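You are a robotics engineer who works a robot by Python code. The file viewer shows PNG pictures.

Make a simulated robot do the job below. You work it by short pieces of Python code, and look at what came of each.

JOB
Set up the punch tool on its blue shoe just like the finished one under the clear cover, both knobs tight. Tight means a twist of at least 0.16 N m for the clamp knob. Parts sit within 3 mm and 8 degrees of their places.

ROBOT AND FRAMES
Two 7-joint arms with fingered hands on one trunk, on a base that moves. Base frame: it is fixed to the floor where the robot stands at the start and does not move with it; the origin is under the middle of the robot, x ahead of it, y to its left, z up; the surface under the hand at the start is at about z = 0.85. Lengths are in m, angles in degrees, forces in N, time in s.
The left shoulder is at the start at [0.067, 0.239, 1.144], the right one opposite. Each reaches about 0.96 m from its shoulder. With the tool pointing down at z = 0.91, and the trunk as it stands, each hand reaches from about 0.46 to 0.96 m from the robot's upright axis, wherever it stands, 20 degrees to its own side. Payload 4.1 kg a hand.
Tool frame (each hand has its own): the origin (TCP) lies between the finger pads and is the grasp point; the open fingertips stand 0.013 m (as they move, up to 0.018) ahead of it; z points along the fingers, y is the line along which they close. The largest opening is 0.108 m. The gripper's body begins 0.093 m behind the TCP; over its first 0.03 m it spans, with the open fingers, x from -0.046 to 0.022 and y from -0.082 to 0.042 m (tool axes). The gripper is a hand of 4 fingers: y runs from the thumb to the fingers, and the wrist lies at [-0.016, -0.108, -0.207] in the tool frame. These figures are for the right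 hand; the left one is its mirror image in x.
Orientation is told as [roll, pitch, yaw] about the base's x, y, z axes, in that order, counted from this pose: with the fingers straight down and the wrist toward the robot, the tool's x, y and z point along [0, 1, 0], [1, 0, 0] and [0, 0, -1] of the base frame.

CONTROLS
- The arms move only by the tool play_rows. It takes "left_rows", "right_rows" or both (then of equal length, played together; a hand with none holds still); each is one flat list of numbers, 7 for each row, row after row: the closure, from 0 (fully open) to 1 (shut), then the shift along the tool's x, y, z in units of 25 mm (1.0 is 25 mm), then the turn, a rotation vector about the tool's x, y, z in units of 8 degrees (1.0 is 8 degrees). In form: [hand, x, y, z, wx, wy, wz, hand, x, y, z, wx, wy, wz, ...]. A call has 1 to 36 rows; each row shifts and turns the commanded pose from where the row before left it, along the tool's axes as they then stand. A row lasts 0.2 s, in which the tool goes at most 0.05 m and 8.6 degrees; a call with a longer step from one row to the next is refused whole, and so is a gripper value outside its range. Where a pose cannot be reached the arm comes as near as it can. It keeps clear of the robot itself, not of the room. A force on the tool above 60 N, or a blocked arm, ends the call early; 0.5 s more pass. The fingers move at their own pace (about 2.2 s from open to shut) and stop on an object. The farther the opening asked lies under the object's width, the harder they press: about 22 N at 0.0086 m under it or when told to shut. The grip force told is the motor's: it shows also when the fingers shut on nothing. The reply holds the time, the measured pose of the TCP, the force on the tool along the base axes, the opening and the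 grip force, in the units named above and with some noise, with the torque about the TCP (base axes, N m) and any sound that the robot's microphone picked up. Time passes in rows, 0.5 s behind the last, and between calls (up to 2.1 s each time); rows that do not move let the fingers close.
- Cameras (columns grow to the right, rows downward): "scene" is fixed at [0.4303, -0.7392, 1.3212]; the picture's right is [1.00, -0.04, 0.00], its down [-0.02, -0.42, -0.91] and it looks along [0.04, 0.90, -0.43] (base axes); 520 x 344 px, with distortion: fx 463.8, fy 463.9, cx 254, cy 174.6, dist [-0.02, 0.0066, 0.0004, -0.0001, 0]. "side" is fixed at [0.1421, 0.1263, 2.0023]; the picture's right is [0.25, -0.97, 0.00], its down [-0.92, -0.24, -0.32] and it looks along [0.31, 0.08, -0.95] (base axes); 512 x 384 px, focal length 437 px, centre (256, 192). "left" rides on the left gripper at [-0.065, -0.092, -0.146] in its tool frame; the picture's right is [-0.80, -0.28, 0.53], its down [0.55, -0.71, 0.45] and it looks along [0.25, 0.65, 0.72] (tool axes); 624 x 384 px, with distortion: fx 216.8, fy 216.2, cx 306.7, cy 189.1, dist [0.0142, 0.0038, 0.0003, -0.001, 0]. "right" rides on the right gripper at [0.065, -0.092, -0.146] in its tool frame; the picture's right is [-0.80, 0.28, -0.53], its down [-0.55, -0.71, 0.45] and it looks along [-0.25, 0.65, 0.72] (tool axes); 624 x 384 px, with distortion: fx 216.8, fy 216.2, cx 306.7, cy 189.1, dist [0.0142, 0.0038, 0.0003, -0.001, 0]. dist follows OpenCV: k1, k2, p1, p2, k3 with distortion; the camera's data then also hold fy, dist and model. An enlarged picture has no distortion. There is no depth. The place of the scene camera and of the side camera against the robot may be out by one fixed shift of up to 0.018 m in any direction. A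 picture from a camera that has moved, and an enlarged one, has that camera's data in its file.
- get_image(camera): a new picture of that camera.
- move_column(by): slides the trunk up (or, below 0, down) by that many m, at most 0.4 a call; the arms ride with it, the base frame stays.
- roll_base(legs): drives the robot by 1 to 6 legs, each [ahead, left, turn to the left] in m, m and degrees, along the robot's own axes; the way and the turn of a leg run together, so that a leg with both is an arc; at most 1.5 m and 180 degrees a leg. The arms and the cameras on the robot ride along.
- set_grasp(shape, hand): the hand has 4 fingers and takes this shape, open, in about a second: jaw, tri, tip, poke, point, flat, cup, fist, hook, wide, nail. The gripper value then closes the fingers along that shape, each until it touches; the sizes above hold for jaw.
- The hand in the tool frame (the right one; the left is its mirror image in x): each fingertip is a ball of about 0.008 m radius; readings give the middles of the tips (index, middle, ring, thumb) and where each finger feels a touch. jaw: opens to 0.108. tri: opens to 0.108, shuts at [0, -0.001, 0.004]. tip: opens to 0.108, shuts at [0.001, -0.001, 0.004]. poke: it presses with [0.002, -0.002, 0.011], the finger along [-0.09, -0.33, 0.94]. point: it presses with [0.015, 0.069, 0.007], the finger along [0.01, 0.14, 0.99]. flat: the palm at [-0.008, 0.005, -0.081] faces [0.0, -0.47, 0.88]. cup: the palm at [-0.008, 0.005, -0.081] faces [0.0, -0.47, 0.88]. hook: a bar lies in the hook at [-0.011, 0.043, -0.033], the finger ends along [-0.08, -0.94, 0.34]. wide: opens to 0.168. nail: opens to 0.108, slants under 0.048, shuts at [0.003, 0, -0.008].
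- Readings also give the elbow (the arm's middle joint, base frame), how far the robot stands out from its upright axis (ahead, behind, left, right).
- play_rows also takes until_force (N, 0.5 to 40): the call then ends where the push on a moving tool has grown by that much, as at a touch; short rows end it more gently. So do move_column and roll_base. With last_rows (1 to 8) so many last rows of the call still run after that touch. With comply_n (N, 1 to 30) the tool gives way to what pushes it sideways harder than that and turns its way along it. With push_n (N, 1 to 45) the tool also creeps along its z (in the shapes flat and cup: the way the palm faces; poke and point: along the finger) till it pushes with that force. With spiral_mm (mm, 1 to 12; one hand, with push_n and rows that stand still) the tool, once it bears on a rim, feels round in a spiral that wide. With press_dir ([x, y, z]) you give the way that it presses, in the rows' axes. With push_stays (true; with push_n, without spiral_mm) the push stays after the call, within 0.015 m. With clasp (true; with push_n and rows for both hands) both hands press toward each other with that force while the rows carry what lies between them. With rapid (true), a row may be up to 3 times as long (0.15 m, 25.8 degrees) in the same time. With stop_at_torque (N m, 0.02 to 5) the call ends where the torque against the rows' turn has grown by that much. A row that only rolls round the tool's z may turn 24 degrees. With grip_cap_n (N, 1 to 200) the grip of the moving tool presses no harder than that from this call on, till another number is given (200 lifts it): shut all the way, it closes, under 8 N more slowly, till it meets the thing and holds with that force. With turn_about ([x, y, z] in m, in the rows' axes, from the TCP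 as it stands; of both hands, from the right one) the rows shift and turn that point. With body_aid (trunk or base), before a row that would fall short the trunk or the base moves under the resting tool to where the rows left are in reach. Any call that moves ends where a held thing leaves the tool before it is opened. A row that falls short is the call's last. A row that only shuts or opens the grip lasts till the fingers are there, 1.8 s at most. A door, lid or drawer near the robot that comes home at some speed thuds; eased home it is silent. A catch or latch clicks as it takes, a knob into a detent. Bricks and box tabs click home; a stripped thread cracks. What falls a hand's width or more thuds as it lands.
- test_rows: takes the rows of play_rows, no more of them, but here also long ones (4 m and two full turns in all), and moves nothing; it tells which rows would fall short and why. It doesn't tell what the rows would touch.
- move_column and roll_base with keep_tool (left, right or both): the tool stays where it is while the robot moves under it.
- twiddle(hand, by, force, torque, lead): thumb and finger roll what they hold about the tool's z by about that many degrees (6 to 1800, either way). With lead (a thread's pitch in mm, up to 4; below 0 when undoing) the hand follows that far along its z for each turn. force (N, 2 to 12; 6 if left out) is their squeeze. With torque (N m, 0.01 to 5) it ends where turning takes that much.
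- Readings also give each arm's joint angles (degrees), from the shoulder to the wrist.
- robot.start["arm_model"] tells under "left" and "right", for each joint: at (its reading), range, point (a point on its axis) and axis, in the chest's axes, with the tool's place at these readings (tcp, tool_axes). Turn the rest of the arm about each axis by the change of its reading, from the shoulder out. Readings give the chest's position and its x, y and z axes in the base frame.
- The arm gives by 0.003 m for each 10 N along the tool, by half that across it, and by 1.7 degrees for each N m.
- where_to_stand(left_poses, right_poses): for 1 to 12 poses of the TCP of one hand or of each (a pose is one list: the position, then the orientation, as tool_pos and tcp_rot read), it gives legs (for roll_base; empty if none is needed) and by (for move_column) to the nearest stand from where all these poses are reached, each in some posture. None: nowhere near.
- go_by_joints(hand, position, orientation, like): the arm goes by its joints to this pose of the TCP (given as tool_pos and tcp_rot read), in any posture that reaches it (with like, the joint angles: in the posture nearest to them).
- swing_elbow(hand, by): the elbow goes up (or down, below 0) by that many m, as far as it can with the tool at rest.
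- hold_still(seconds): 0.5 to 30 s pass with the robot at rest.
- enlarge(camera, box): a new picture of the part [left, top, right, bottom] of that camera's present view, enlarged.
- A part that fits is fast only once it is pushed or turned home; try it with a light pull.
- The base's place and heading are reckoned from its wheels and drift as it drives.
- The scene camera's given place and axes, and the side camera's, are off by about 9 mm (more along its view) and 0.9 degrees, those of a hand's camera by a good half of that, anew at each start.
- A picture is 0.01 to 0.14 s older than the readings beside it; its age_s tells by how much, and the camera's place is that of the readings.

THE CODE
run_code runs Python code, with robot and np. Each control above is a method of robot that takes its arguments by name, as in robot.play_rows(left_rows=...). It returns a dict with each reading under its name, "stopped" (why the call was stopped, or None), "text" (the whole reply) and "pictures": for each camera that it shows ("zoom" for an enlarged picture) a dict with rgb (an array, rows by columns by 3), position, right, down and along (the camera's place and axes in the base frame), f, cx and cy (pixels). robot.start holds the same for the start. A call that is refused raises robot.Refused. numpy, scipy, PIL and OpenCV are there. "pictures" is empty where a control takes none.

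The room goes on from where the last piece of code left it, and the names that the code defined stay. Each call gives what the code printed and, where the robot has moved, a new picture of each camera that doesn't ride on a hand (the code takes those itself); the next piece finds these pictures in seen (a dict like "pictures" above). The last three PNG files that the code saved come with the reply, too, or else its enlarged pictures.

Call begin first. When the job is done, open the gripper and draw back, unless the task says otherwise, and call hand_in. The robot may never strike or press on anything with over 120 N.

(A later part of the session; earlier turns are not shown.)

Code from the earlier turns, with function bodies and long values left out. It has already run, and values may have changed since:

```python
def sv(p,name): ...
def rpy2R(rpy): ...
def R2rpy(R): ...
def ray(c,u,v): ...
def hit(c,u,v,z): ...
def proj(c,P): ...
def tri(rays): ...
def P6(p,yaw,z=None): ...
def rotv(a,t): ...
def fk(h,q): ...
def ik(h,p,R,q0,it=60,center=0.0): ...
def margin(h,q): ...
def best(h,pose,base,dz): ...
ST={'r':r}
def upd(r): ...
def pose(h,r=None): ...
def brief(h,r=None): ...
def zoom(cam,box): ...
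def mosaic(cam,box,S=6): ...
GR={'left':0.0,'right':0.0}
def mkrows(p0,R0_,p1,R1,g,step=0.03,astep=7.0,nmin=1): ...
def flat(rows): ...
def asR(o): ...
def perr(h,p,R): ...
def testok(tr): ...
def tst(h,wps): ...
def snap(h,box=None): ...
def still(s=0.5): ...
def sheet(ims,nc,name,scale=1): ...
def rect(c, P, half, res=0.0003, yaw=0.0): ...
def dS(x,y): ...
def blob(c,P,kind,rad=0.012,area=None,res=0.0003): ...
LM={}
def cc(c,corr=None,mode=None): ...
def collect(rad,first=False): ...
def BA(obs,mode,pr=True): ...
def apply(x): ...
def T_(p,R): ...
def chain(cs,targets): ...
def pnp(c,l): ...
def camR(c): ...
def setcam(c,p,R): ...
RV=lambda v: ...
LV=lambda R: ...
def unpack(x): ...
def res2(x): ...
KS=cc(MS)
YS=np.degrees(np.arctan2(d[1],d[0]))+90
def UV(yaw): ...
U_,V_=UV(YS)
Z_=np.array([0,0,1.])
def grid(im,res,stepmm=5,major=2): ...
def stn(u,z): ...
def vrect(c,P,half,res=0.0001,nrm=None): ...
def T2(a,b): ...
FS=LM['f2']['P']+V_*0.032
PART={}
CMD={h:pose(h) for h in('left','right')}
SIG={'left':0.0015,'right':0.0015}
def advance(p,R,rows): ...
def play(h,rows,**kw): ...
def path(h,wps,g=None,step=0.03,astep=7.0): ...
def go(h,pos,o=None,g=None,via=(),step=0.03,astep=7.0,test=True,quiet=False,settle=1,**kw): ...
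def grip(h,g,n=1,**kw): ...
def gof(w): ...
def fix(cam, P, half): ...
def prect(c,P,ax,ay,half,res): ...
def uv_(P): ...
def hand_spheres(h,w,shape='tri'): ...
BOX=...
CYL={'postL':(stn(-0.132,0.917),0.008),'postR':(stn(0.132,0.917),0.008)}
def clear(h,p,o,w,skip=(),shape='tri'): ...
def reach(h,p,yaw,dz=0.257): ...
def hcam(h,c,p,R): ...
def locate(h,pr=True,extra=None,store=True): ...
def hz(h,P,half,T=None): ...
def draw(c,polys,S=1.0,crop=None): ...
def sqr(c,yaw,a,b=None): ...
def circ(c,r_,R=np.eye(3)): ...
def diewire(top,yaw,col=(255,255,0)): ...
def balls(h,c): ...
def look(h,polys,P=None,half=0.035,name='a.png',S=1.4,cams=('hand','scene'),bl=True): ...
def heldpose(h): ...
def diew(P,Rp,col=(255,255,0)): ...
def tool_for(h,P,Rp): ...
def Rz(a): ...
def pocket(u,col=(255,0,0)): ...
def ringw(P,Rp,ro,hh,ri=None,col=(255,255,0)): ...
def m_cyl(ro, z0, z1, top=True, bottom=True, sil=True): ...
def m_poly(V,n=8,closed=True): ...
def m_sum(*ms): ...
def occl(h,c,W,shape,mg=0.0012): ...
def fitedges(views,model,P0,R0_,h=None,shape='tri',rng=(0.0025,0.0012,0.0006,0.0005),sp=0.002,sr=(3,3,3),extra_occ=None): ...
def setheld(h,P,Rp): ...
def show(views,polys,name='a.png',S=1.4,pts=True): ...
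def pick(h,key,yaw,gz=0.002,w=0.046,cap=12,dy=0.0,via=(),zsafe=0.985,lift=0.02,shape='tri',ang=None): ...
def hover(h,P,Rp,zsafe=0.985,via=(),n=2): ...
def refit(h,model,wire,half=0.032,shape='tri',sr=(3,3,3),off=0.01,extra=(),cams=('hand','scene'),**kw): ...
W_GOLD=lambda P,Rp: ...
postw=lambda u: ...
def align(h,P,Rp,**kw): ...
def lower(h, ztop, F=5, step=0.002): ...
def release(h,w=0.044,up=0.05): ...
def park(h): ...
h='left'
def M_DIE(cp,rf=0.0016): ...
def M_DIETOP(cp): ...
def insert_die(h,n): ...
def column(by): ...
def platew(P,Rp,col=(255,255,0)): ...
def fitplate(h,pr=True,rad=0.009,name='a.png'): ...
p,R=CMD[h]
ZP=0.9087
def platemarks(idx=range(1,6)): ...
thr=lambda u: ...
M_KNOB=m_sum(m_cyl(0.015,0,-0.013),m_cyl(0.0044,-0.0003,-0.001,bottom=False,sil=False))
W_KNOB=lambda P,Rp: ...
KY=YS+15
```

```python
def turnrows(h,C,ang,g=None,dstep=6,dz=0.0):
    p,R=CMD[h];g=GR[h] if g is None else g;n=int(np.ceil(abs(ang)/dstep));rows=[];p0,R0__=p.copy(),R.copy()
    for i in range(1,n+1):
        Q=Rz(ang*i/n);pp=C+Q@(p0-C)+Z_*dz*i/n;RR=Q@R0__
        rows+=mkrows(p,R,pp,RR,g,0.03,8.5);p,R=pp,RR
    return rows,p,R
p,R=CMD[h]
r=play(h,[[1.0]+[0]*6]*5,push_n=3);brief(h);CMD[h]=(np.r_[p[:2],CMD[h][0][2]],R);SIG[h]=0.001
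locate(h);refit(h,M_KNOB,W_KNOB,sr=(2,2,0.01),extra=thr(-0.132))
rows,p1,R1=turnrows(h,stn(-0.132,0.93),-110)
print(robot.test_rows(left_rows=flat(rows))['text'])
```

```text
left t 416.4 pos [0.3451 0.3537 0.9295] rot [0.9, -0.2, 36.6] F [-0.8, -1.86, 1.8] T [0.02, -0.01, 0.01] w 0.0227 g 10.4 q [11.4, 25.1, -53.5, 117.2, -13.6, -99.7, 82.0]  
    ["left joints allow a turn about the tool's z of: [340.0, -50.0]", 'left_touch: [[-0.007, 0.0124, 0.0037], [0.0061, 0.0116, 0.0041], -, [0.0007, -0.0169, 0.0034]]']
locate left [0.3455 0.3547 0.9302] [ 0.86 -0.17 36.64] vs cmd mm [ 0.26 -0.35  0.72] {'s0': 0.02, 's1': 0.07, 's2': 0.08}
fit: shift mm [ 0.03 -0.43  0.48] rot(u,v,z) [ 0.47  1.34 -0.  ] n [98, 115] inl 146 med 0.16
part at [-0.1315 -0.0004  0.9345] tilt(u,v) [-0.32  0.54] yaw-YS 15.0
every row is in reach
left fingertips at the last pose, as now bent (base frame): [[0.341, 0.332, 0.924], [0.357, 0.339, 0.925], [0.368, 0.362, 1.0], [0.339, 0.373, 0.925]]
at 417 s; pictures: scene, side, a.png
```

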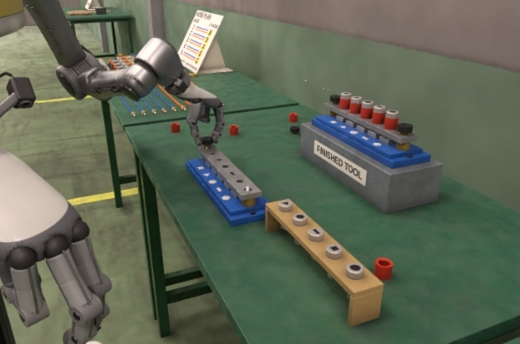

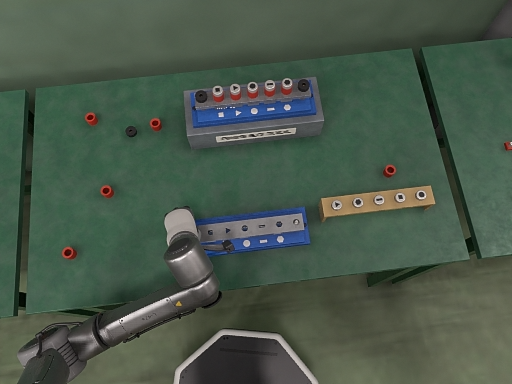

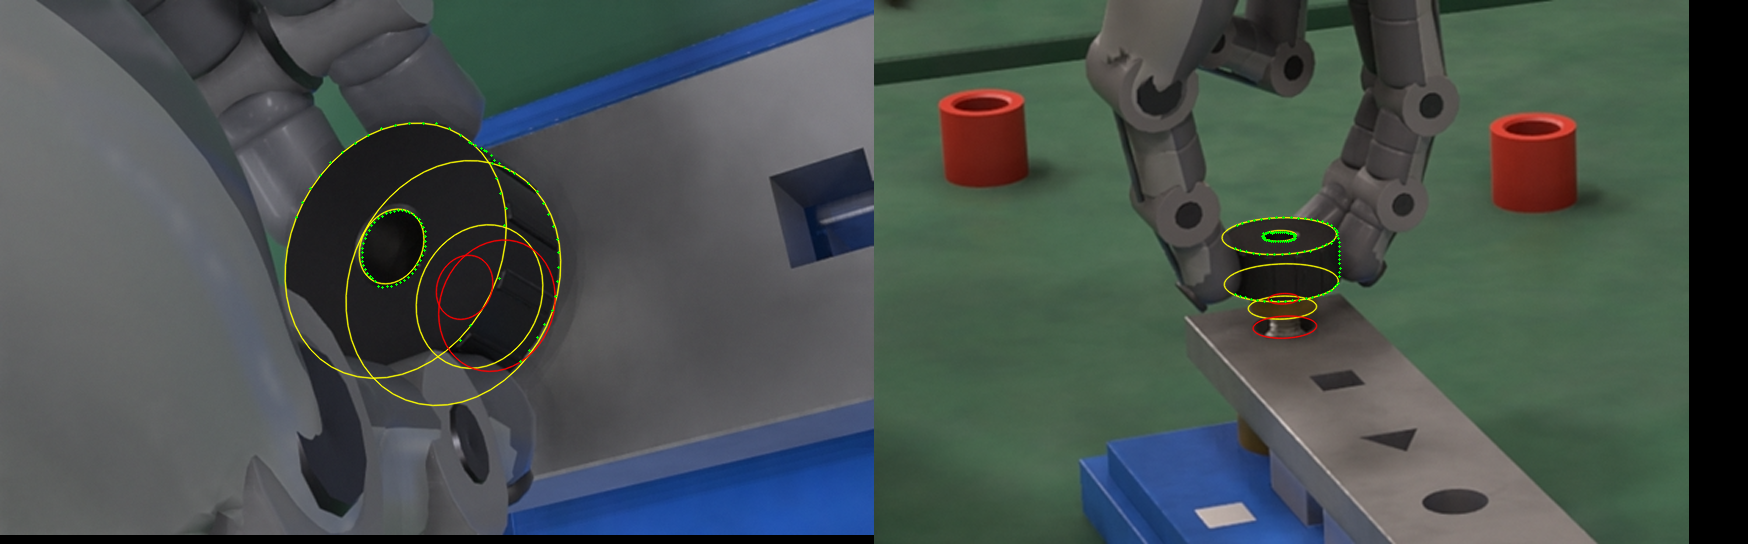

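```python
p,R=CMD[h]
go(h,p+np.array([-0.0003,-0.0006,0]),test=False,quiet=True)
p,R=CMD[h]
r=play(h,[[1.0]+[0]*6]*6,push_n=3);brief(h);CMD[h]=(np.r_[p[:2],CMD[h][0][2]],R);SIG[h]=0.001
locate(h);P,Rp=refit(h,M_KNOB,W_KNOB,sr=(1,1,0.01),extra=thr(-0.132))
rows,p1,R1=turnrows(h,stn(-0.132,0.93),-110)
r=play(h,rows+[[1.0]+[0]*6]*2,push_n=3,stop_at_torque=0.15);brief(h)
locate(h);P,Rp=refit(h,M_KNOB,W_KNOB,sr=(1,1,0.01),extra=thr(-0.132));brief(h)
```

```text
left t 419.5 pos [0.3448 0.3537 0.9294] rot [0.9, -0.2, 36.6] F [0.71, -1.7, 3.1] T [0.03, -0.01, -0.05] w 0.0231 g 10.2 q [11.4, 25.1, -53.6, 117.3, -13.7, -99.7, 82.0]  
    ["left joints allow a turn about the tool's z of: [340.0, -50.0]", 'left_touch: [[-0.006, 0.0119, 0.0039], [0.0065, 0.0102, 0.0048], -, [0.0014, -0.0161, 0.0037]]']
locate left [0.3452 0.3546 0.9302] [ 0.86 -0.21 36.65] vs cmd mm [-0.01  0.52  0.81] {'s0': 0.04, 's1': 0.05, 's2': 0.08}
fit: shift mm [0.07 0.32 0.  ] rot(u,v,z) [-0.01  0.05 -0.  ] n [99, 116] inl 153 med 0.16
part at [-0.1314 -0.0004  0.9345] tilt(u,v) [-0.25  0.51] yaw-YS 15.02
left t 424.8 pos [0.3464 0.351  0.9283] rot [1.0, -0.5, -73.2] F [4.28, 0.46, 1.96] T [0.02, -0.01, 0.01] w 0.0234 g 10.1 q [48.4, 60.2, -86.0, 118.5, 63.1, -29.3, -13.0]  
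    ["left joints allow a turn about the tool's z of: [230.0, -160.0]", 'left_touch: [[-0.0076, 0.0119, 0.0043], [0.0052, 0.0128, 0.0039], -, [0.0006, -0.0158, 0.0028]]']
locate left [0.3464 0.3509 0.9287] [  1.01  -0.46 -73.17] vs cmd mm [-0.03 -0.06  0.45] {'s0': 0.03, 's1': 0.02, 's2': 0.06, 's3': 0.14, 's4': 0.09}
fit: shift mm [0.53 0.32 0.5 ] rot(u,v,z) [-0.51 -0.42  0.  ] n [100, 29] inl 87 med 0.12
part at [-0.1326 -0.0001  0.9335] tilt(u,v) [-0.11  0.45] yaw-YS -94.81
left t 425.3 pos [0.3464 0.3511 0.9283] rot [1.0, -0.5, -73.2] F [3.8, 0.34, 2.3] T [-0.02, -0.04, 0.02] w 0.0241 g 10.3 q [48.5, 60.2, -86.0, 118.5, 63.1, -29.3, -13.0]  
    ['left_touch: [[-0.0067, 0.0127, 0.0042], [0.0051, 0.0123, 0.0043], -, [0.0014, -0.0154, 0.0017]]']
at 425 s; pictures: scene, side, a.png
```

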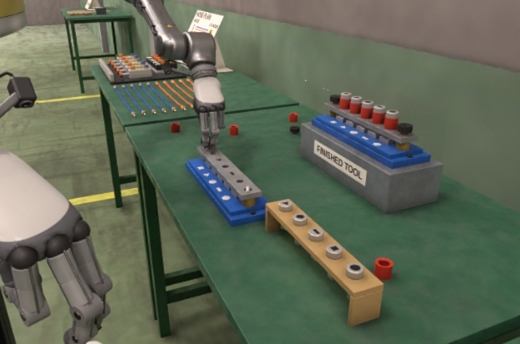

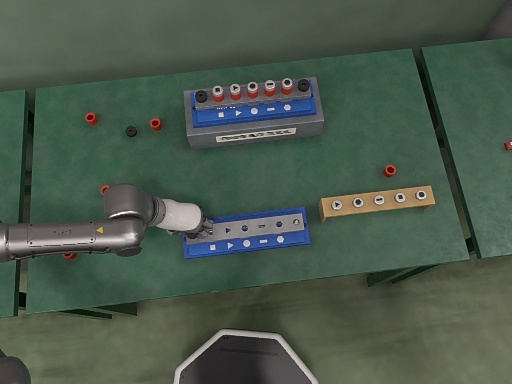

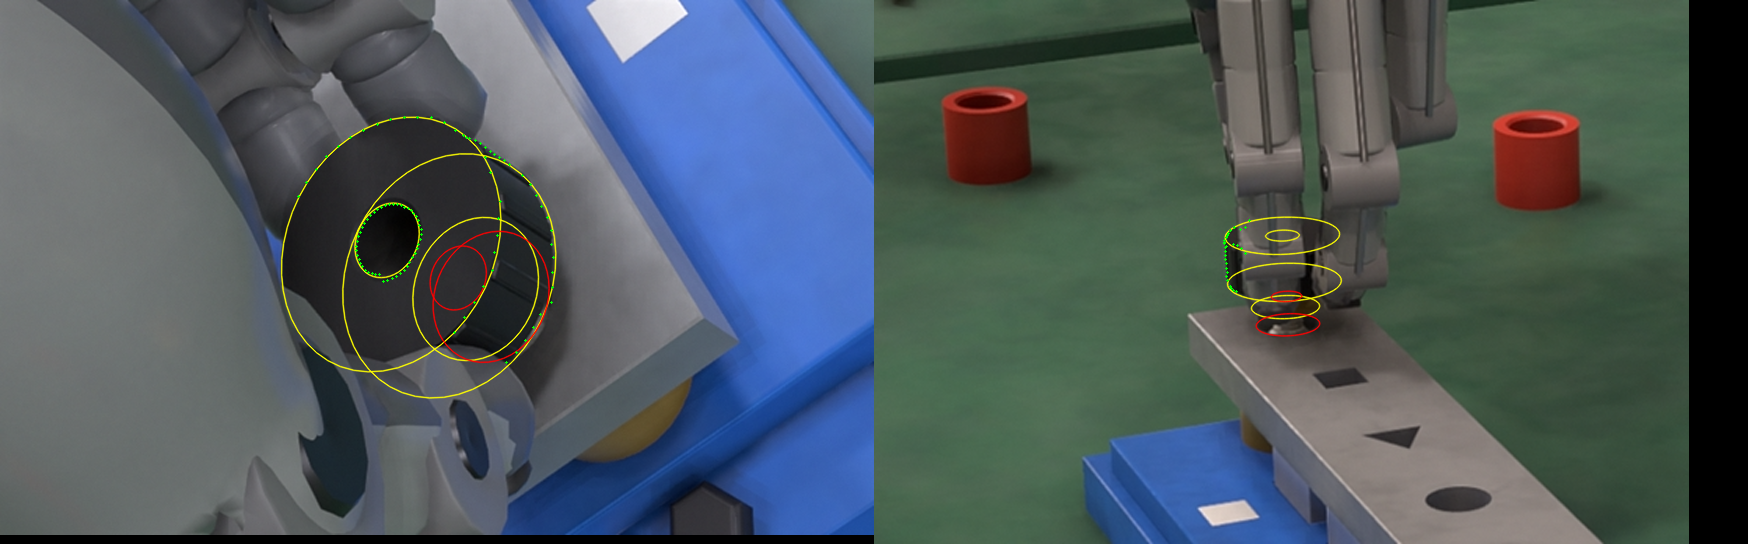

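```python
release(h,0.046,0.035)
go(h,stn(-0.132,0.975),YS,quiet=True)
upd(robot.set_grasp(shape='tip',hand=h));GR[h]=0
grip(h,gof(0.044),2);SIG[h]=0.002;locate(h)
def knobfit(u,z0,h=None,shape='tip',cams=('hand','scene'),name='a.png'):
    P=stn(u,z0);vs=[hz(h,P-Z_*0.01,0.03) if n=='hand' else fix(n,P-Z_*0.01,0.03) for n in cams]
    P,Rp=fitedges(vs,M_KNOB,P,Rz(YS),h,shape,sr=(1.5,1.5,0.01),rng=(0.002,0.001,0.0006,0.0005))
    show(vs,W_KNOB(P,Rp)+thr(u),name);print('knob top',uv_(P),'tilt',np.round(np.degrees([Rp[:,2]@U_,Rp[:,2]@V_]),2));return P
P=knobfit(-0.132,0.9335,h);print(ST['r']['left_fingertips'])
```

```text
left t 427.9 pos [0.3465 0.3506 0.9286] rot [1.0, -0.3, -73.1] F [0.83, 0.06, 0.12] T [0.02, -0.02, 0.0] w 0.0463 g 0.1 q [48.5, 60.1, -86.0, 118.4, 63.1, -29.4, -12.7]  
    ["left joints allow a turn about the tool's z of: [230.0, -160.0]"]
locate left [0.3442 0.3518 0.9753] [-0.18  0.23 21.  ] vs cmd mm [-0.2  -0.26  0.34] {'f0': 0.01, 'f1': 0.01, 's0': 0.01, 's1': 0.02, 's2': 0.05, 's3': 0.05}
fit: shift mm [ 0.36 -0.46  0.57] rot(u,v,z) [-0.04 -0.3   0.  ] n [116, 138] inl 160 med 0.16
knob top [-0.1316 -0.0005  0.9341] tilt [-0.3   0.04]
[[-0.0002, 0.0296, 0.0036], [0.0094, -0.0044, -0.0511], [0.0268, -0.0084, -0.06], [0.0018, -0.0301, 0.0028]]
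at 437 s; pictures: scene, side, a.png
```

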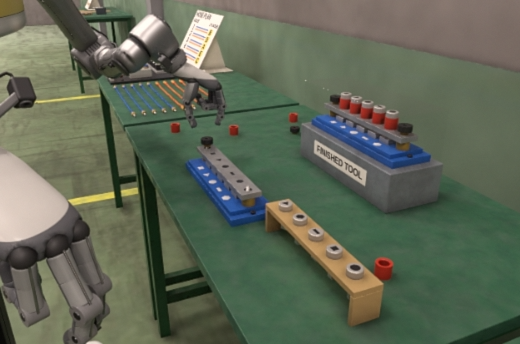

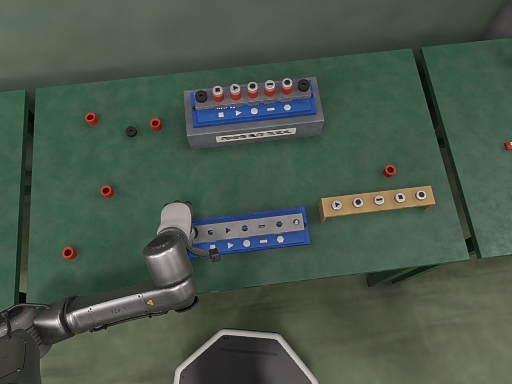

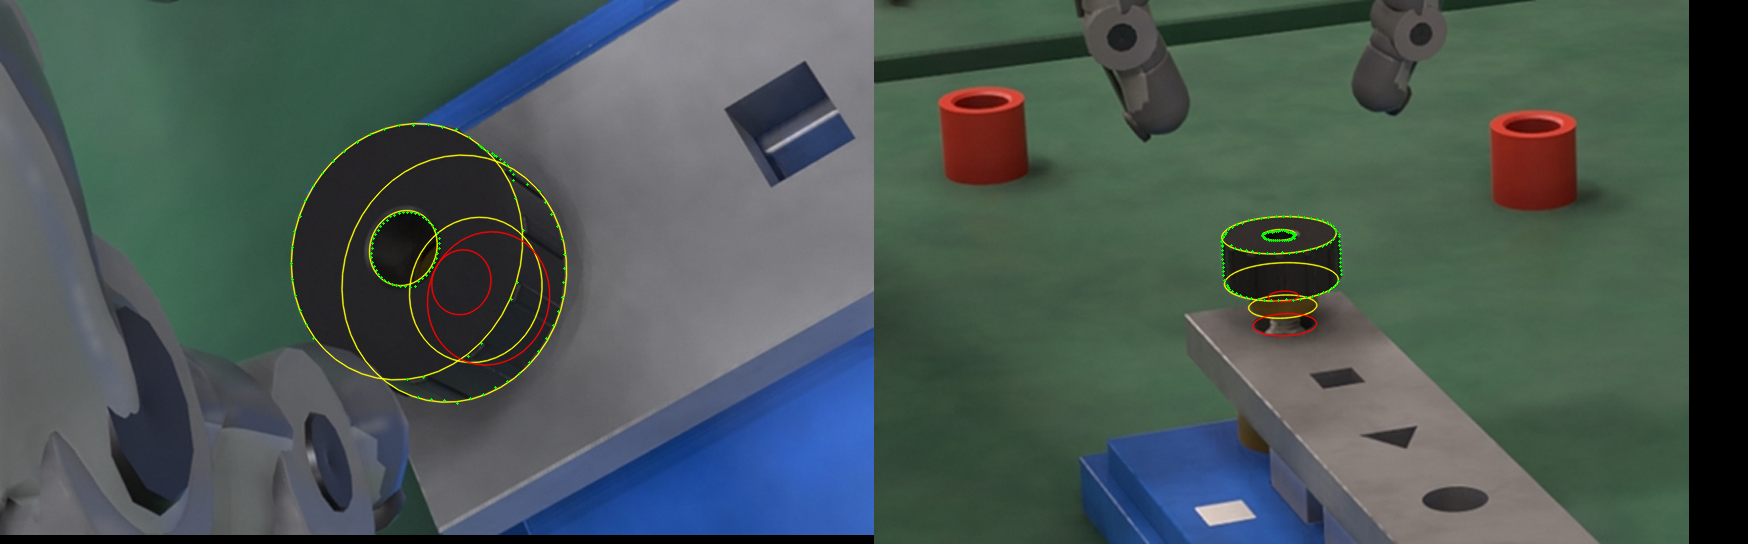

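```python
def pinch_at(h,P,yaw,dz=0.003):
    R=asR(yaw);tp=P-Z_*dz-R[:,0]*(0.0007 if h=='left' else -0.0007)
    go(h,tp+Z_*0.012,yaw,quiet=True,step=0.008);locate(h)
    go(h,tp,yaw,quiet=True,step=0.004,until_force=4,test=False);locate(h)
    if np.linalg.norm(tp-CMD[h][0])>0.0005: go(h,tp,yaw,quiet=True,test=False)
def twid(h,**kw):
    p,R=CMD[h];r=upd(robot.twiddle(hand=h,**kw));brief(h)
    CMD[h]=(np.r_[p[:2],pose(h)[0][2]],pose(h)[1]);SIG[h]=0.002;GR[h]=gof(r[h+'_gripper_width']);return r
KL=stn(-0.1318,0.9341)-V_*0.0003
pinch_at(h,KL,YS)
r=twid(h,by=360,force=6,torque=0.1,lead=1.25)
locate(h);P=knobfit(-0.132,0.9329,h)
```

```text
locate left [0.3433 0.3514 0.9427] [-0.08  0.3  21.49] vs cmd mm [-1.23  0.35 -0.36] {'f0': 0.16, 'f1': 0.12, 's0': 0.02, 's1': 0.05, 's2': 0.1, 's3': 0.06}
locate left [0.3445 0.3517 0.932 ] [ 0.18 -0.33 21.46] vs cmd mm [-0.01  0.65  0.86] {'f0': 0.03, 's0': 0.03, 's1': 0.07, 's2': 0.07, 's3': 0.06}
left t 525.5 pos [0.3508 0.3487 0.9313] rot [-1.8, 1.2, -37.2] F [0.17, 0.04, -0.05] T [-0.03, 0.0, 0.02] w 0.1032 g 0.2 q [10.6, 38.4, -40.9, 121.9, 33.1, -64.3, 8.1]  
    ['fingers rolled: 360.0', 'strokes: 4']
locate left [0.3506 0.3479 0.9314] [ -1.82   1.2  -37.18] vs cmd mm [ 6.12 -3.16  0.07] {'f3': 0.02, 'k0': 0.01, 's0': 0.05, 's1': 0.02, 's2': 0.1, 's3': 0.1, 's4': 0.05}
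fit: shift mm [-0.25 -0.06 -0.3 ] rot(u,v,z) [-0.29 -0.37 -0.  ] n [120, 139] inl 148 med 0.19
knob top [-0.1323 -0.0001  0.9326] tilt [-0.37  0.29]
at 526 s; pictures: scene, side, a.png
```

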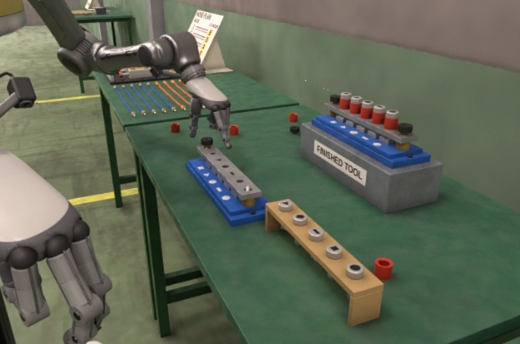

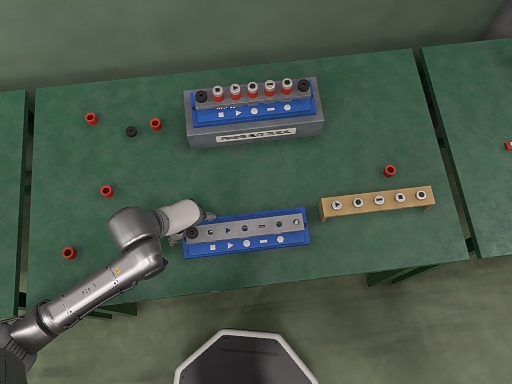

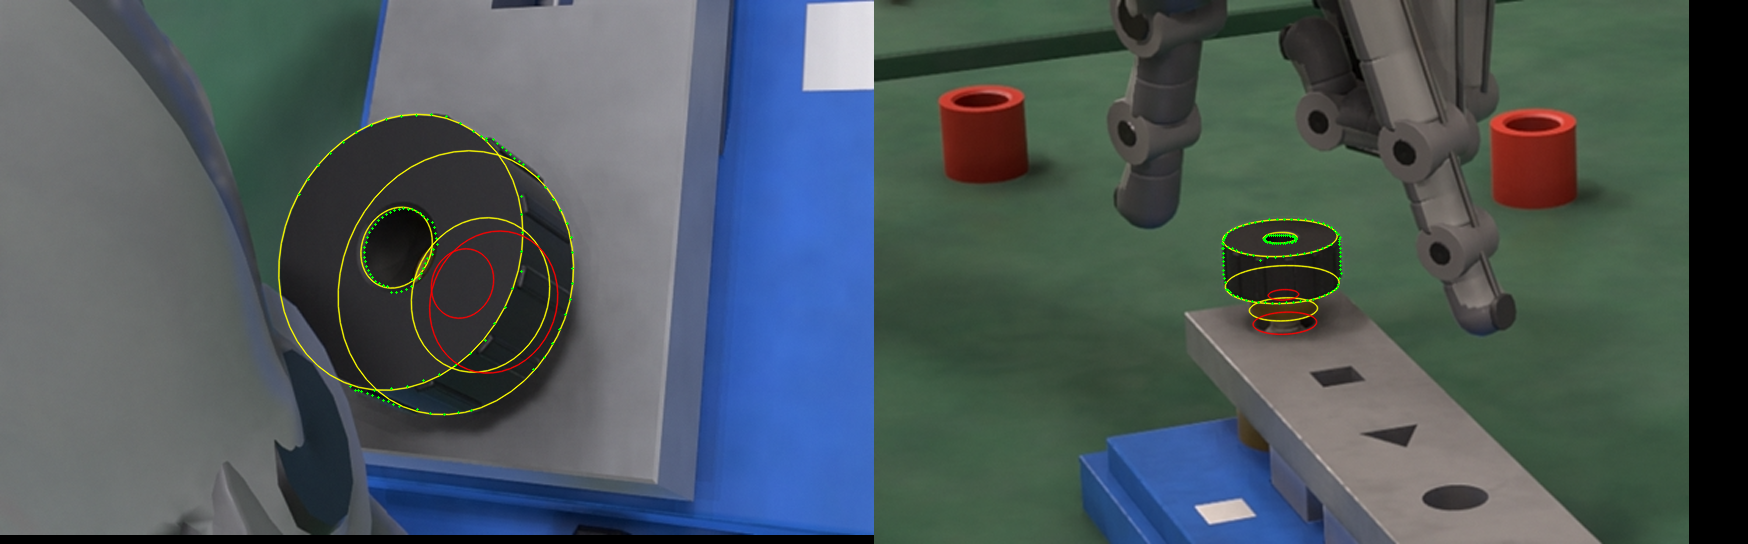

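```python
p,R=CMD[h];go(h,p+Z_*0.04,quiet=True,step=0.01,test=False)
go(h,stn(-0.132,0.972),YS+10,quiet=True)
upd(robot.set_grasp(shape='tri',hand=h));GR[h]=0
grip(h,gof(0.044),2);locate(h)
KOFF=np.array([-0.001,-0.0015,0])
def knobpose(C,ztop,yaw):
    R=asR(yaw);return np.r_[C[:2],ztop-0.003]-R@KOFF,R
def stroke(h,C,ztop,y0,ang,cap=8,tq=0.08,dstep=8,back=True,loc=True):
    p,R=knobpose(C,ztop,y0)
    go(h,p,R,quiet=True,test=False,step=0.006)
    if loc:
        locate(h,pr=False)
        if np.linalg.norm(CMD[h][0]-p)>0.0005: go(h,p,R,quiet=True,test=False)
    r=grip(h,1.0,3,grip_cap_n=cap);f0=r[h+'_mean force']
    p,R=CMD[h];y_0=pose(h)[1]
    rows,p1,R1=turnrows(h,C,-ang,dstep=dstep,dz=-0.00125*ang/360)
    r=play(h,rows+[[1.0]+[0]*6]*2,stop_at_torque=tq)
    done=-np.degrees(LV(pose(h)[1]@y_0.T)[2])
    print('turned',round(done,1),'F0',f0,'F',r.get(h+'_mean force',r[h+'_contact_force']),'T',r[h+'_ft_torque'],'g',r[h+'_gripper_force'],r['stopped'] or '',[l for l in r['text'].split('\n') if 'sound' in l or 'hear' in l])
    if r['stopped'] or not back: return done,bool(r['stopped'])
    grip(h,gof(0.044),1)
    rows,_,_=turnrows(h,C,done,dstep=8);play(h,rows)
    return done,False
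zt=0.9326;C=KL.copy()
for i in range(5):
    d,st_=stroke(h,C,zt,YS+10,110);zt-=0.00125*d/360
    if st_: break
locate(h);P=knobfit(-0.132,zt,h,shape='tri');print(zt)
```

```text
locate left [0.3444 0.3515 0.9727] [-0.49  0.01 31.6 ] vs cmd mm [-0.04 -0.51  0.67] {'f0': 0.09, 'f1': 0.07, 's0': 0.03, 's1': 0.02, 's2': 0.06, 's3': 0.01}
turned 110.0 F0 [0.26, 0.01, 0.02] F [-0.18, 0.75, 0.22] T [0.02, 0.01, 0.02] g 8.1  []
turned 110.2 F0 [0.33, 0.37, 0.1] F [-0.56, 0.73, 0.2] T [-0.05, 0.02, 0.05] g 8.0  []
turned 110.1 F0 [0.13, 0.12, 0.21] F [3.13, 2.12, -0.5] T [-0.02, 0.02, 0.02] g 7.6  []
turned 109.7 F0 [0.62, 0.21, 0.18] F [-0.66, -0.13, -0.16] T [-0.01, 0.01, 0.03] g 5.6  []
turned 109.7 F0 [0.01, -0.02, 0.58] F [0.03, 1.77, -0.13] T [0.02, -0.04, 0.03] g 8.3  []
locate left [0.3443 0.3526 0.9277] [ 0.01  0.18 31.45] vs cmd mm [-0.67 -0.76 -0.04] {'s0': 0.12, 's1': 0.07, 's2': 0.05}
fit: shift mm [ 0.23 -0.3   0.25] rot(u,v,z) [-0.37 -0.35 -0.  ] n [118, 140] inl 135 med 0.17
knob top [-0.1318 -0.0003  0.9309] tilt [-0.35  0.37]
0.9306913225565516
at 595 s; pictures: scene, side, a.png
```

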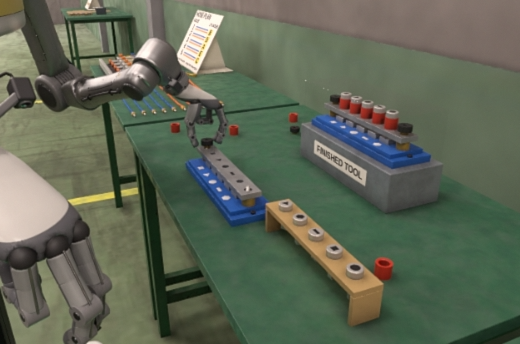

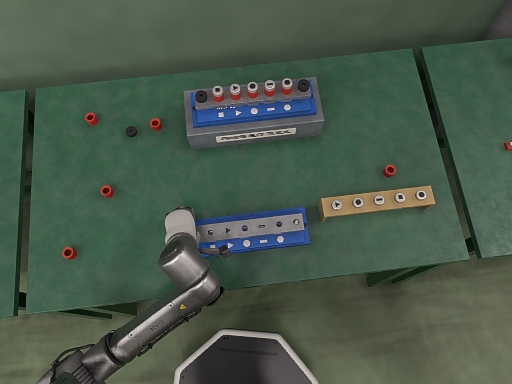

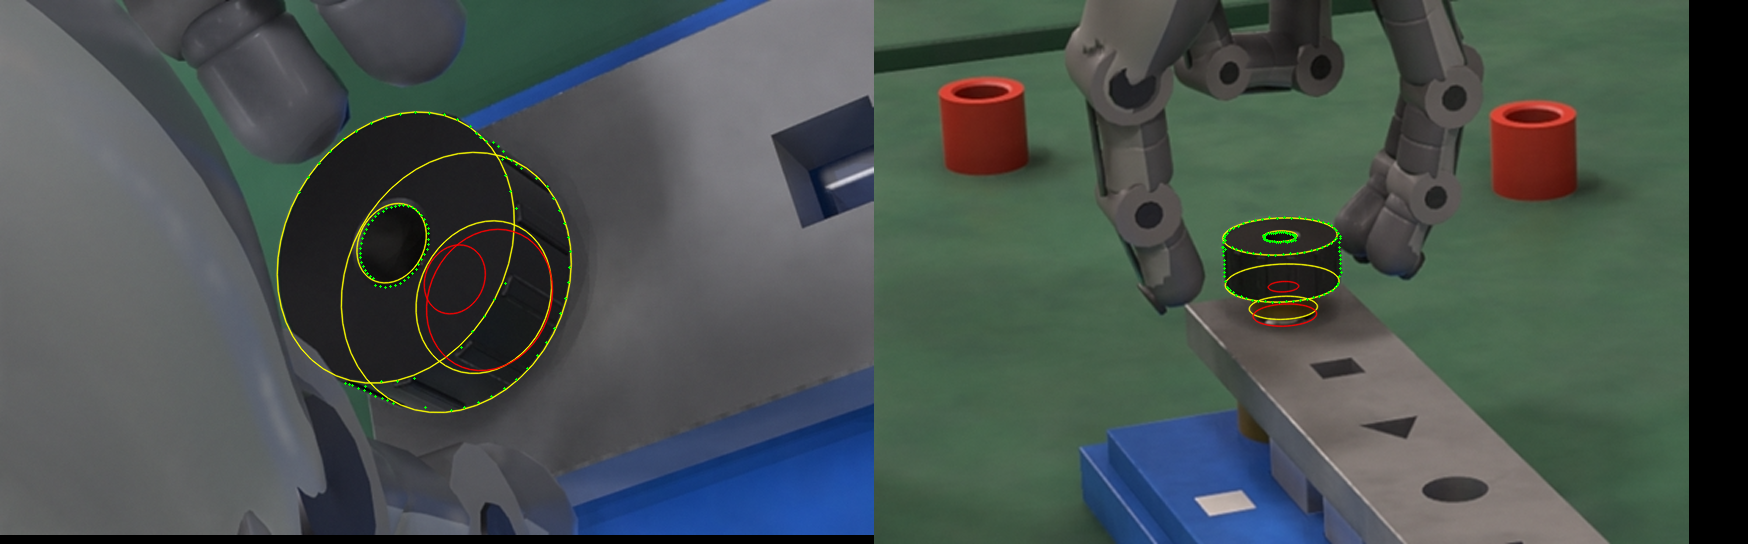

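```python
zt=0.9308
for i in range(8):
    d,st_=stroke(h,C,zt,YS+10,110,dstep=8 if i<3 else 4,tq=0.09);zt-=0.00125*d/360
    if st_: break
print(zt);brief(h)
```

```text
turned 110.0 F0 [0.21, 0.31, -0.11] F [-1.12, 1.5, -0.44] T [-0.03, 0.0, 0.0] g 5.8  []
turned 110.2 F0 [-0.26, -0.04, 0.03] F [-0.81, 1.01, 0.58] T [0.02, -0.04, 0.04] g 7.7  []
turned 109.7 F0 [0.56, -0.01, 0.19] F [-0.48, 0.1, -0.03] T [-0.02, -0.01, 0.0] g 7.7  []
turned 103.8 F0 [0.03, 0.02, -0.02] F [-0.7, 0.6, 0.2] T [-0.01, 0.01, 0.02] g 8.4 stopped in row 28 (left hand): the torque grew by the amount asked; the commanded pose is now the measured one []
0.9292941029636299
left t 639.9 pos [0.3452 0.3522 0.9262] rot [0.0, 0.4, -72.5] F [-0.7, 0.6, 0.2] T [-0.01, 0.01, 0.02] w 0.0229 g 8.4 q [42.1, 58.3, -76.9, 117.7, 65.4, -36.4, -16.8] STOP: stopped in row 28 (left hand): the torque grew by the amount asked; the commanded pose is now the measured one
    ["left joints allow a turn about the tool's z of: [230.0, -160.0]", 'stopped in row 28 (left hand): the torque grew by the amount asked; the commanded pose is now the measured one', 'left_touch: [[-0.0072, 0.0133, 0.0042], [0.006, 0.0124, 0.0042], -, [0.001, -0.0141, 0.0031]]']
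at 640 s; pictures: scene, side
```

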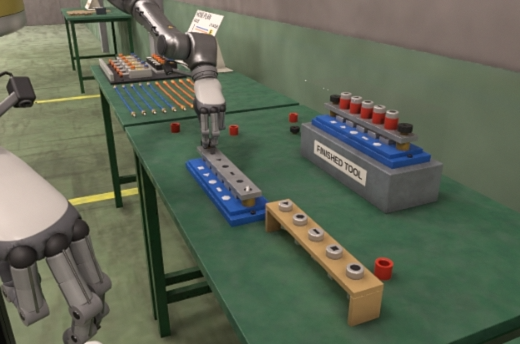

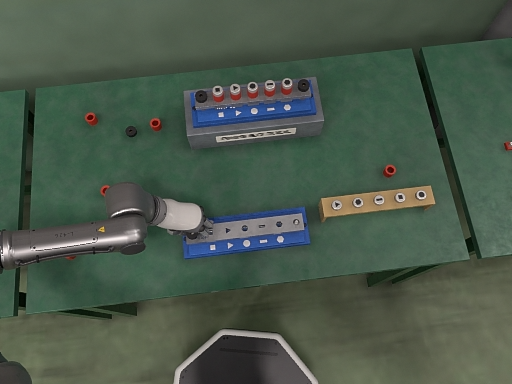

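```python
def meanT(h,n=4):
    return np.mean([still(0.5)[h+'_ft_torque'] for _ in range(n)],0)
def regrip(h,C,zt,y0,cap):
    grip(h,gof(0.044),1)
    cur=R2rpy(CMD[h][1])[2];rows,_,_=turnrows(h,C,y0-cur,dstep=8);play(h,rows)
    locate(h,pr=False);p,R=knobpose(C,zt,y0);go(h,p,R,quiet=True,test=False,step=0.004);locate(h,pr=False)
    P=knobfit(uv_(C)[0],zt,h,shape='tri')
    if np.linalg.norm(CMD[h][0]-p)>0.0005: go(h,p,R,quiet=True,test=False)
    grip(h,1.0,4,grip_cap_n=cap);brief(h);return P
def steps(h,C,n,d,tmax):
    tot=0
    for i in range(n):
        rows,_,_=turnrows(h,C,-d,dstep=1.5);r=play(h,rows);tot+=d
        tx=[l for l in r['text'].split('\n') if not l.startswith(('clock','left','right','trunk','robot x','stands','chest'))]
        T=meanT(h,3);print(tot,'yaw',ST['r'][h+'_tcp_rot'][2],'T',np.round(T,3),'F',ST['r'][h+'_mean force'],tx)
        if T[2]>tmax: break
    return T
regrip(h,C,0.9292,YS+10,16)
print(meanT(h));steps(h,C,12,4,0.12)
```

```text
fit: shift mm [-0.07 -0.25  0.21] rot(u,v,z) [-0.24 -0.33  0.  ] n [118, 139] inl 151 med 0.15
knob top [-0.1319 -0.0002  0.9294] tilt [-0.33  0.24]
left t 648.5 pos [0.3453 0.3536 0.9254] rot [-0.1, -0.2, 31.3] F [0.46, 0.51, 0.21] T [-0.01, 0.04, -0.03] w 0.0211 g 11.0 q [7.2, 22.9, -49.3, 117.0, -15.7, -93.5, 73.4]  
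    ["left joints allow a turn about the tool's z of: [340.0, -50.0]", 'left_touch: [[-0.0064, 0.0111, 0.0048], [0.0071, 0.0111, 0.0036], -, [0.0013, -0.0161, 0.0026]]']
[ 0.0075 -0.03   -0.01  ]
4 yaw 28.0 T [ 0.013 -0.03   0.127] F [-0.47, 0.12, 0.21] []
at 653 s; pictures: scene, side, a.png
```

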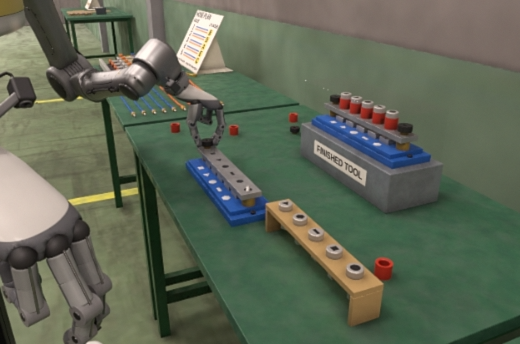

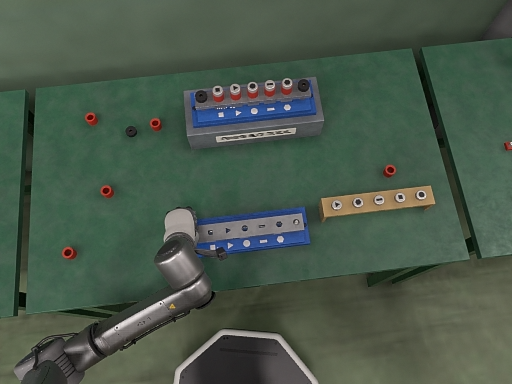

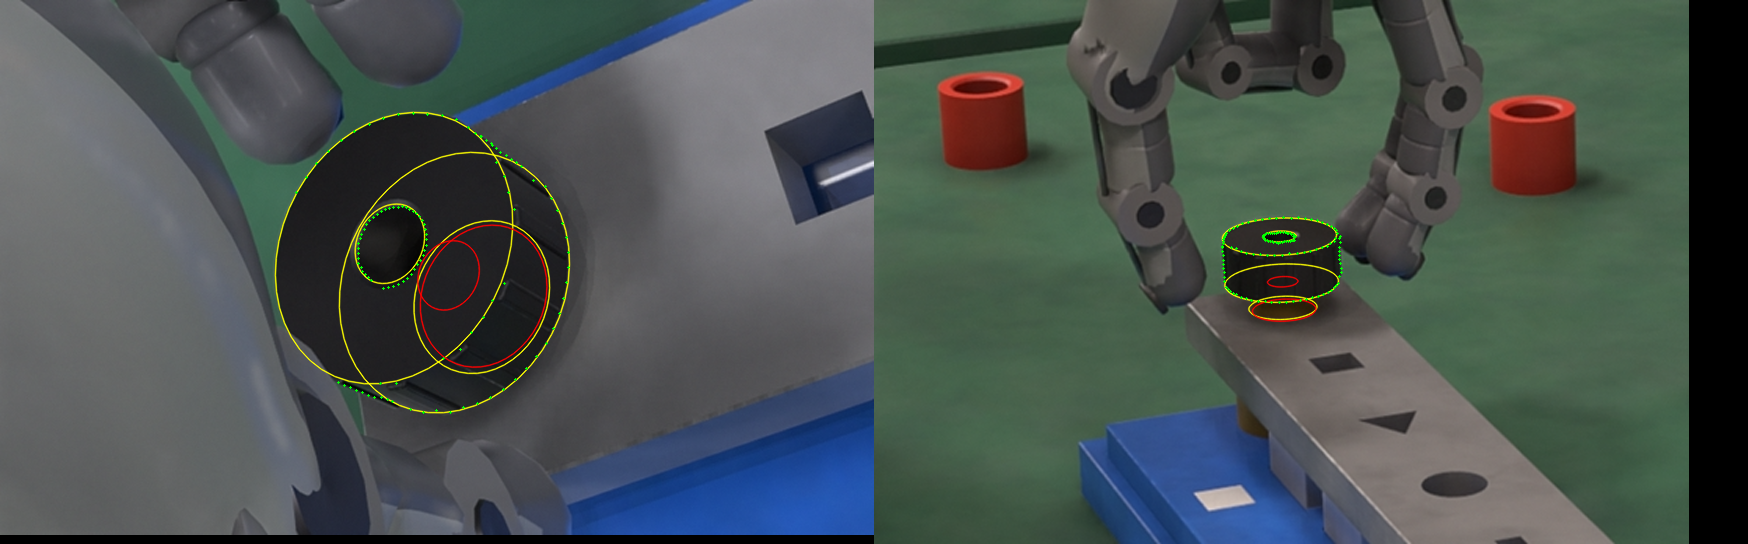

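```python
T=steps(h,C,14,2,0.245);brief(h)
```

```text
2 yaw 25.9 T [ 0.003 -0.02   0.12 ] F [2.0, 1.83, 0.29] []
4 yaw 24.1 T [-0.01  -0.02   0.167] F [2.65, -0.8, -0.39] []
6 yaw 21.7 T [ 0.003 -0.01   0.167] F [1.16, 2.28, -0.08] []
8 yaw 19.8 T [ 0.    -0.013  0.187] F [2.5, 3.1, 0.34] []
10 yaw 18.0 T [ 0.017 -0.013  0.187] F [0.73, 3.21, 0.11] []
12 yaw 15.9 T [ 0.    -0.033  0.147] F [0.17, 2.99, 0.18] []
14 yaw 14.0 T [ 0.037 -0.02   0.19 ] F [1.25, 2.89, 0.32] []
16 yaw 11.9 T [ 0.01 -0.02  0.17] F [3.03, 2.56, 0.07] []
18 yaw 9.9 T [ 0.02  -0.013  0.203] F [2.25, 2.85, -0.16] []
20 yaw 8.1 T [ 0.007 -0.057  0.22 ] F [2.07, 2.96, 0.17] []
22 yaw 6.0 T [-0.013 -0.043  0.213] F [2.49, 2.66, -0.15] []
24 yaw 3.9 T [ 0.027 -0.023  0.23 ] F [1.05, 2.96, 0.17] []
26 yaw 1.9 T [ 0.    -0.04   0.257] F [2.32, 2.88, 0.18] []
left t 685.1 pos [0.3453 0.3534 0.9258] rot [0.2, -0.2, 1.9] F [2.32, 2.88, 0.18] T [0.01, -0.04, 0.24] w 0.021 g 15.4 q [9.7, 36.4, -52.7, 122.1, -1.7, -74.6, 57.2]  
    ['left_touch: [[-0.0062, 0.0129, 0.0041], [0.0067, 0.0101, 0.0046], -, [0.0005, -0.0164, 0.0029]]']
at 685 s; pictures: scene, side
```

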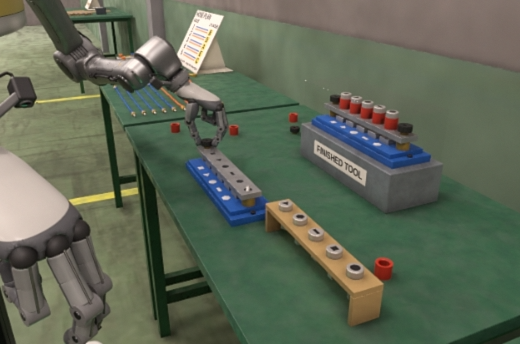

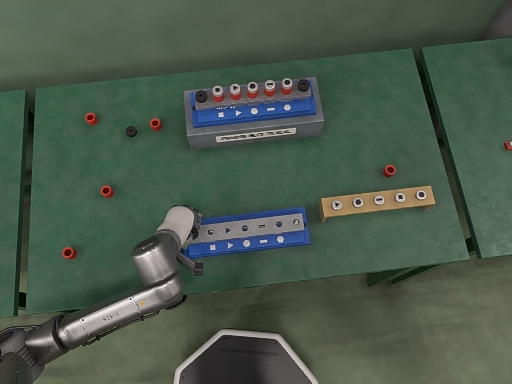

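```python
release(h,0.046,0.04);SIG[h]=0.002;locate(h)
P=knobfit(-0.132,0.929,h,shape='tri',name='b.png');CYL['K_L']=(stn(-0.132,0.929),0.0155)
# same fit on the finished tool's knob
Pf=np.r_[(FS+U_*0.132)[:2],1.0187];vs=[fix('scene',Pf,0.03),fix('side',Pf,0.03)]
Pf2,_=fitedges(vs,M_KNOB,Pf,Rz(YS),sr=(0.5,0.5,0.01));print('finished knob top over its marks',Pf2[2]-LM['f2']['P'][2],'mine',P[2]-LM['s2']['P'][2])
PART['knobB']=hit(KS,*proj(KS,PART['knobB'])[0],0.8707)
print(tst(h,[([0.40,0.5,0.98],20),(PART['knobB']+Z_*0.1,30),(PART['knobB'],30)]),clear(h,PART['knobB'],30,0.046,('knobB',)))
```

```text
left t 686.6 pos [0.3447 0.3525 0.9261] rot [-0.1, -0.1, 1.5] F [0.94, 1.62, -0.27] T [0.02, 0.01, 0.03] w 0.0461 g 0.0 q [9.8, 36.5, -52.8, 122.1, -1.3, -74.5, 56.9]  
    ["left joints allow a turn about the tool's z of: [310.0, -80.0]"]
locate left [0.3459 0.353  0.9657] [ 0.05 -0.08  1.5 ] vs cmd mm [ 0.23  0.24 -0.45] {'f0': 0.06, 'f1': 0.06, 'f3': 0.1, 's0': 0.03, 's1': 0.08, 's2': 0.05, 's3': 0.05, 's4': 0.16}
fit: shift mm [ 0.09 -0.26  0.39] rot(u,v,z) [-0.3  -0.46 -0.  ] n [121, 138] inl 151 med 0.19
knob top [-0.1319 -0.0003  0.9294] tilt [-0.46  0.3 ]
fit: shift mm [-0.01  0.17  0.26] rot(u,v,z) [-0.29 -0.33 -0.  ] n [136, 139] inl 158 med 0.17
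finished knob top over its marks 0.05216593927432012 mine 0.05230543092247952
every row is in reach [('table', 7.8), ('red1', 45.8), ('ped', 56.2)]
at 689 s; pictures: scene, side, b.png
```

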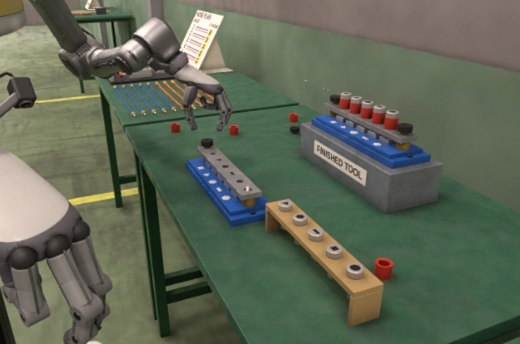

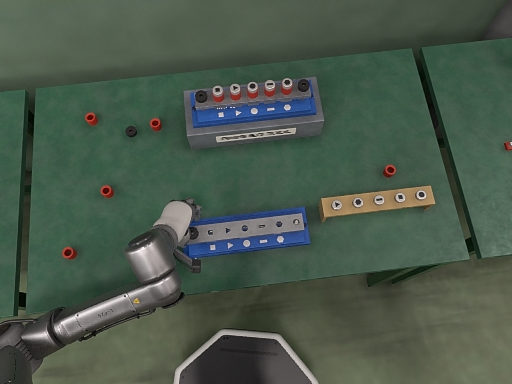

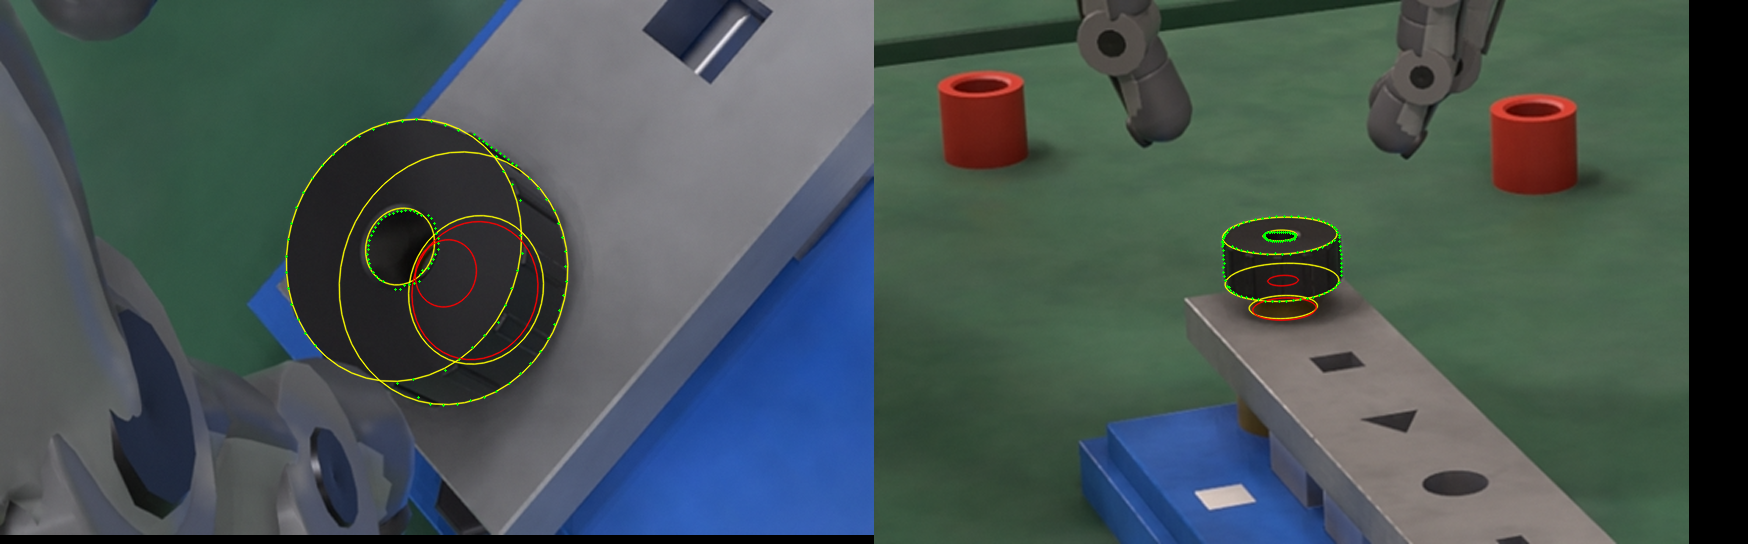

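```python
pick(h,'knobB',30,cap=10,zsafe=0.975,gz=0.003,dy=-0.001,via=[([0.40,0.5,0.98],20)])
KY=YS
hover(h,stn(0.132,0.9167+0.020+0.005),Rz(KY),zsafe=0.975,via=[([0.44,0.48,0.98],20)])
refit(h,M_KNOB,W_KNOB,sr=(3,3,0.01),extra=thr(0.132))
align(h,stn(0.132,0.9167+0.020+0.003),Rz(KY));locate(h)
refit(h,M_KNOB,W_KNOB,sr=(1,1,0.01),extra=thr(0.132))
rows,p1,R1=turnrows(h,stn(0.132,0.93),-110)
print(robot.test_rows(left_rows=flat(rows))['text'])
for y in range(0,-120,-20): print(y,clear(h,stn(0.132,0.926),YS+y,0.044,('postR','G_R')))
```

```text
clear [('table', 4.8), ('red1', 46.3), ('ped', 56.2)]
locate left [0.596  0.6218 0.8978] [-0.22  0.01 30.05] vs cmd mm [-0.03  0.27  0.07] {}
locate left [0.5955 0.622  0.8674] [-0.1  -0.02 30.06] vs cmd mm [-0.5   0.48 -0.25] {}
left t 698.4 pos [0.5948 0.6214 0.8671] rot [-0.1, 0.0, 30.1] F [0.05, -0.19, 0.19] T [0.01, -0.02, -0.03] w 0.0242 g 10.0 q [36.8, 29.4, -38.8, 54.3, 17.1, -48.0, 54.2]  
    ["left joints allow a turn about the tool's z of: [40.0, -50.0]", 'left_touch: [[-0.0074, 0.0134, 0.0042], [0.0065, 0.013, 0.0047], -, [0.0009, -0.0156, 0.0026]]']
left t 699.9 pos [0.5963 0.6215 0.8875] rot [-0.1, 0.0, 30.1] F [-0.3, -0.4, 0.1] T [0.04, -0.01, 0.01] w 0.0235 g 10.0 q [36.5, 30.8, -37.8, 58.6, 17.6, -51.5, 53.9]  
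    ["left joints allow a turn about the tool's z of: [50.0, -60.0]", 'left_touch: [[-0.0072, 0.0117, 0.0042], [0.0069, 0.0118, 0.0043], -, [0.0011, -0.0155, 0.0031]]']
locate left [0.4418 0.107  0.9379] [ 0.07  0.09 21.44] vs cmd mm [-0.32  0.19 -0.8 ] {'f1': 0.13, 'f3': 0.22, 'k0': 0.09, 'k1': 0.16, 'k2': 0.05, 's0': 0.05, 's1': 0.04, 's2': 0.11, 's3': 0.15, 's4': 0.26}
fit: shift mm [ 1.63 -0.49  0.29] rot(u,v,z) [-0.84 -0.27 -0.  ] n [91, 117] inl 139 med 0.16
part at [ 0.1333 -0.0007  0.9412] tilt(u,v) [-0.2   0.93] yaw-YS -0.06
locate left [0.4418 0.1086 0.9366] [ 0.23 -1.   21.43] vs cmd mm [-0.2   0.12  0.12] {'f1': 0.22, 'f3': 0.15, 'k0': 0.09, 'k1': 0.07, 'k2': 0.04, 's0': 0.08, 's1': 0.01, 's2': 0.09, 's3': 0.09, 's4': 0.35}
fit: shift mm [-0.   -0.04 -0.07] rot(u,v,z) [ 0.    0.13 -0.  ] n [91, 117] inl 145 med 0.15
part at [ 0.1318 -0.0002  0.9397] tilt(u,v) [ 0.09 -0.16] yaw-YS -0.07
every row is in reach
left fingertips at the last pose, as now bent (base frame): [[0.434, 0.088, 0.933], [0.454, 0.089, 0.933], [0.47, 0.111, 1.007], [0.444, 0.128, 0.933]]
0 [('plate', 8.1), ('D_hex', 34.5), ('shoetop', 37.1)]
-20 [('plate', 5.9), ('D_hex', 31.7), ('shoetop', 37.1)]
-40 [('plate', 5.5), ('D_hex', 27.2), ('rack', 33.6)]
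-60 [('plate', 5.5), ('D_hex', 25.5), ('rack', 27.4)]
-80 [('plate', 5.5), ('D_hex', 25.5), ('rack', 26.2)]
-100 [('plate', 5.5), ('D_hex', 25.5), ('rack', 25.9)]
at 711 s; pictures: scene, side, a.png
```

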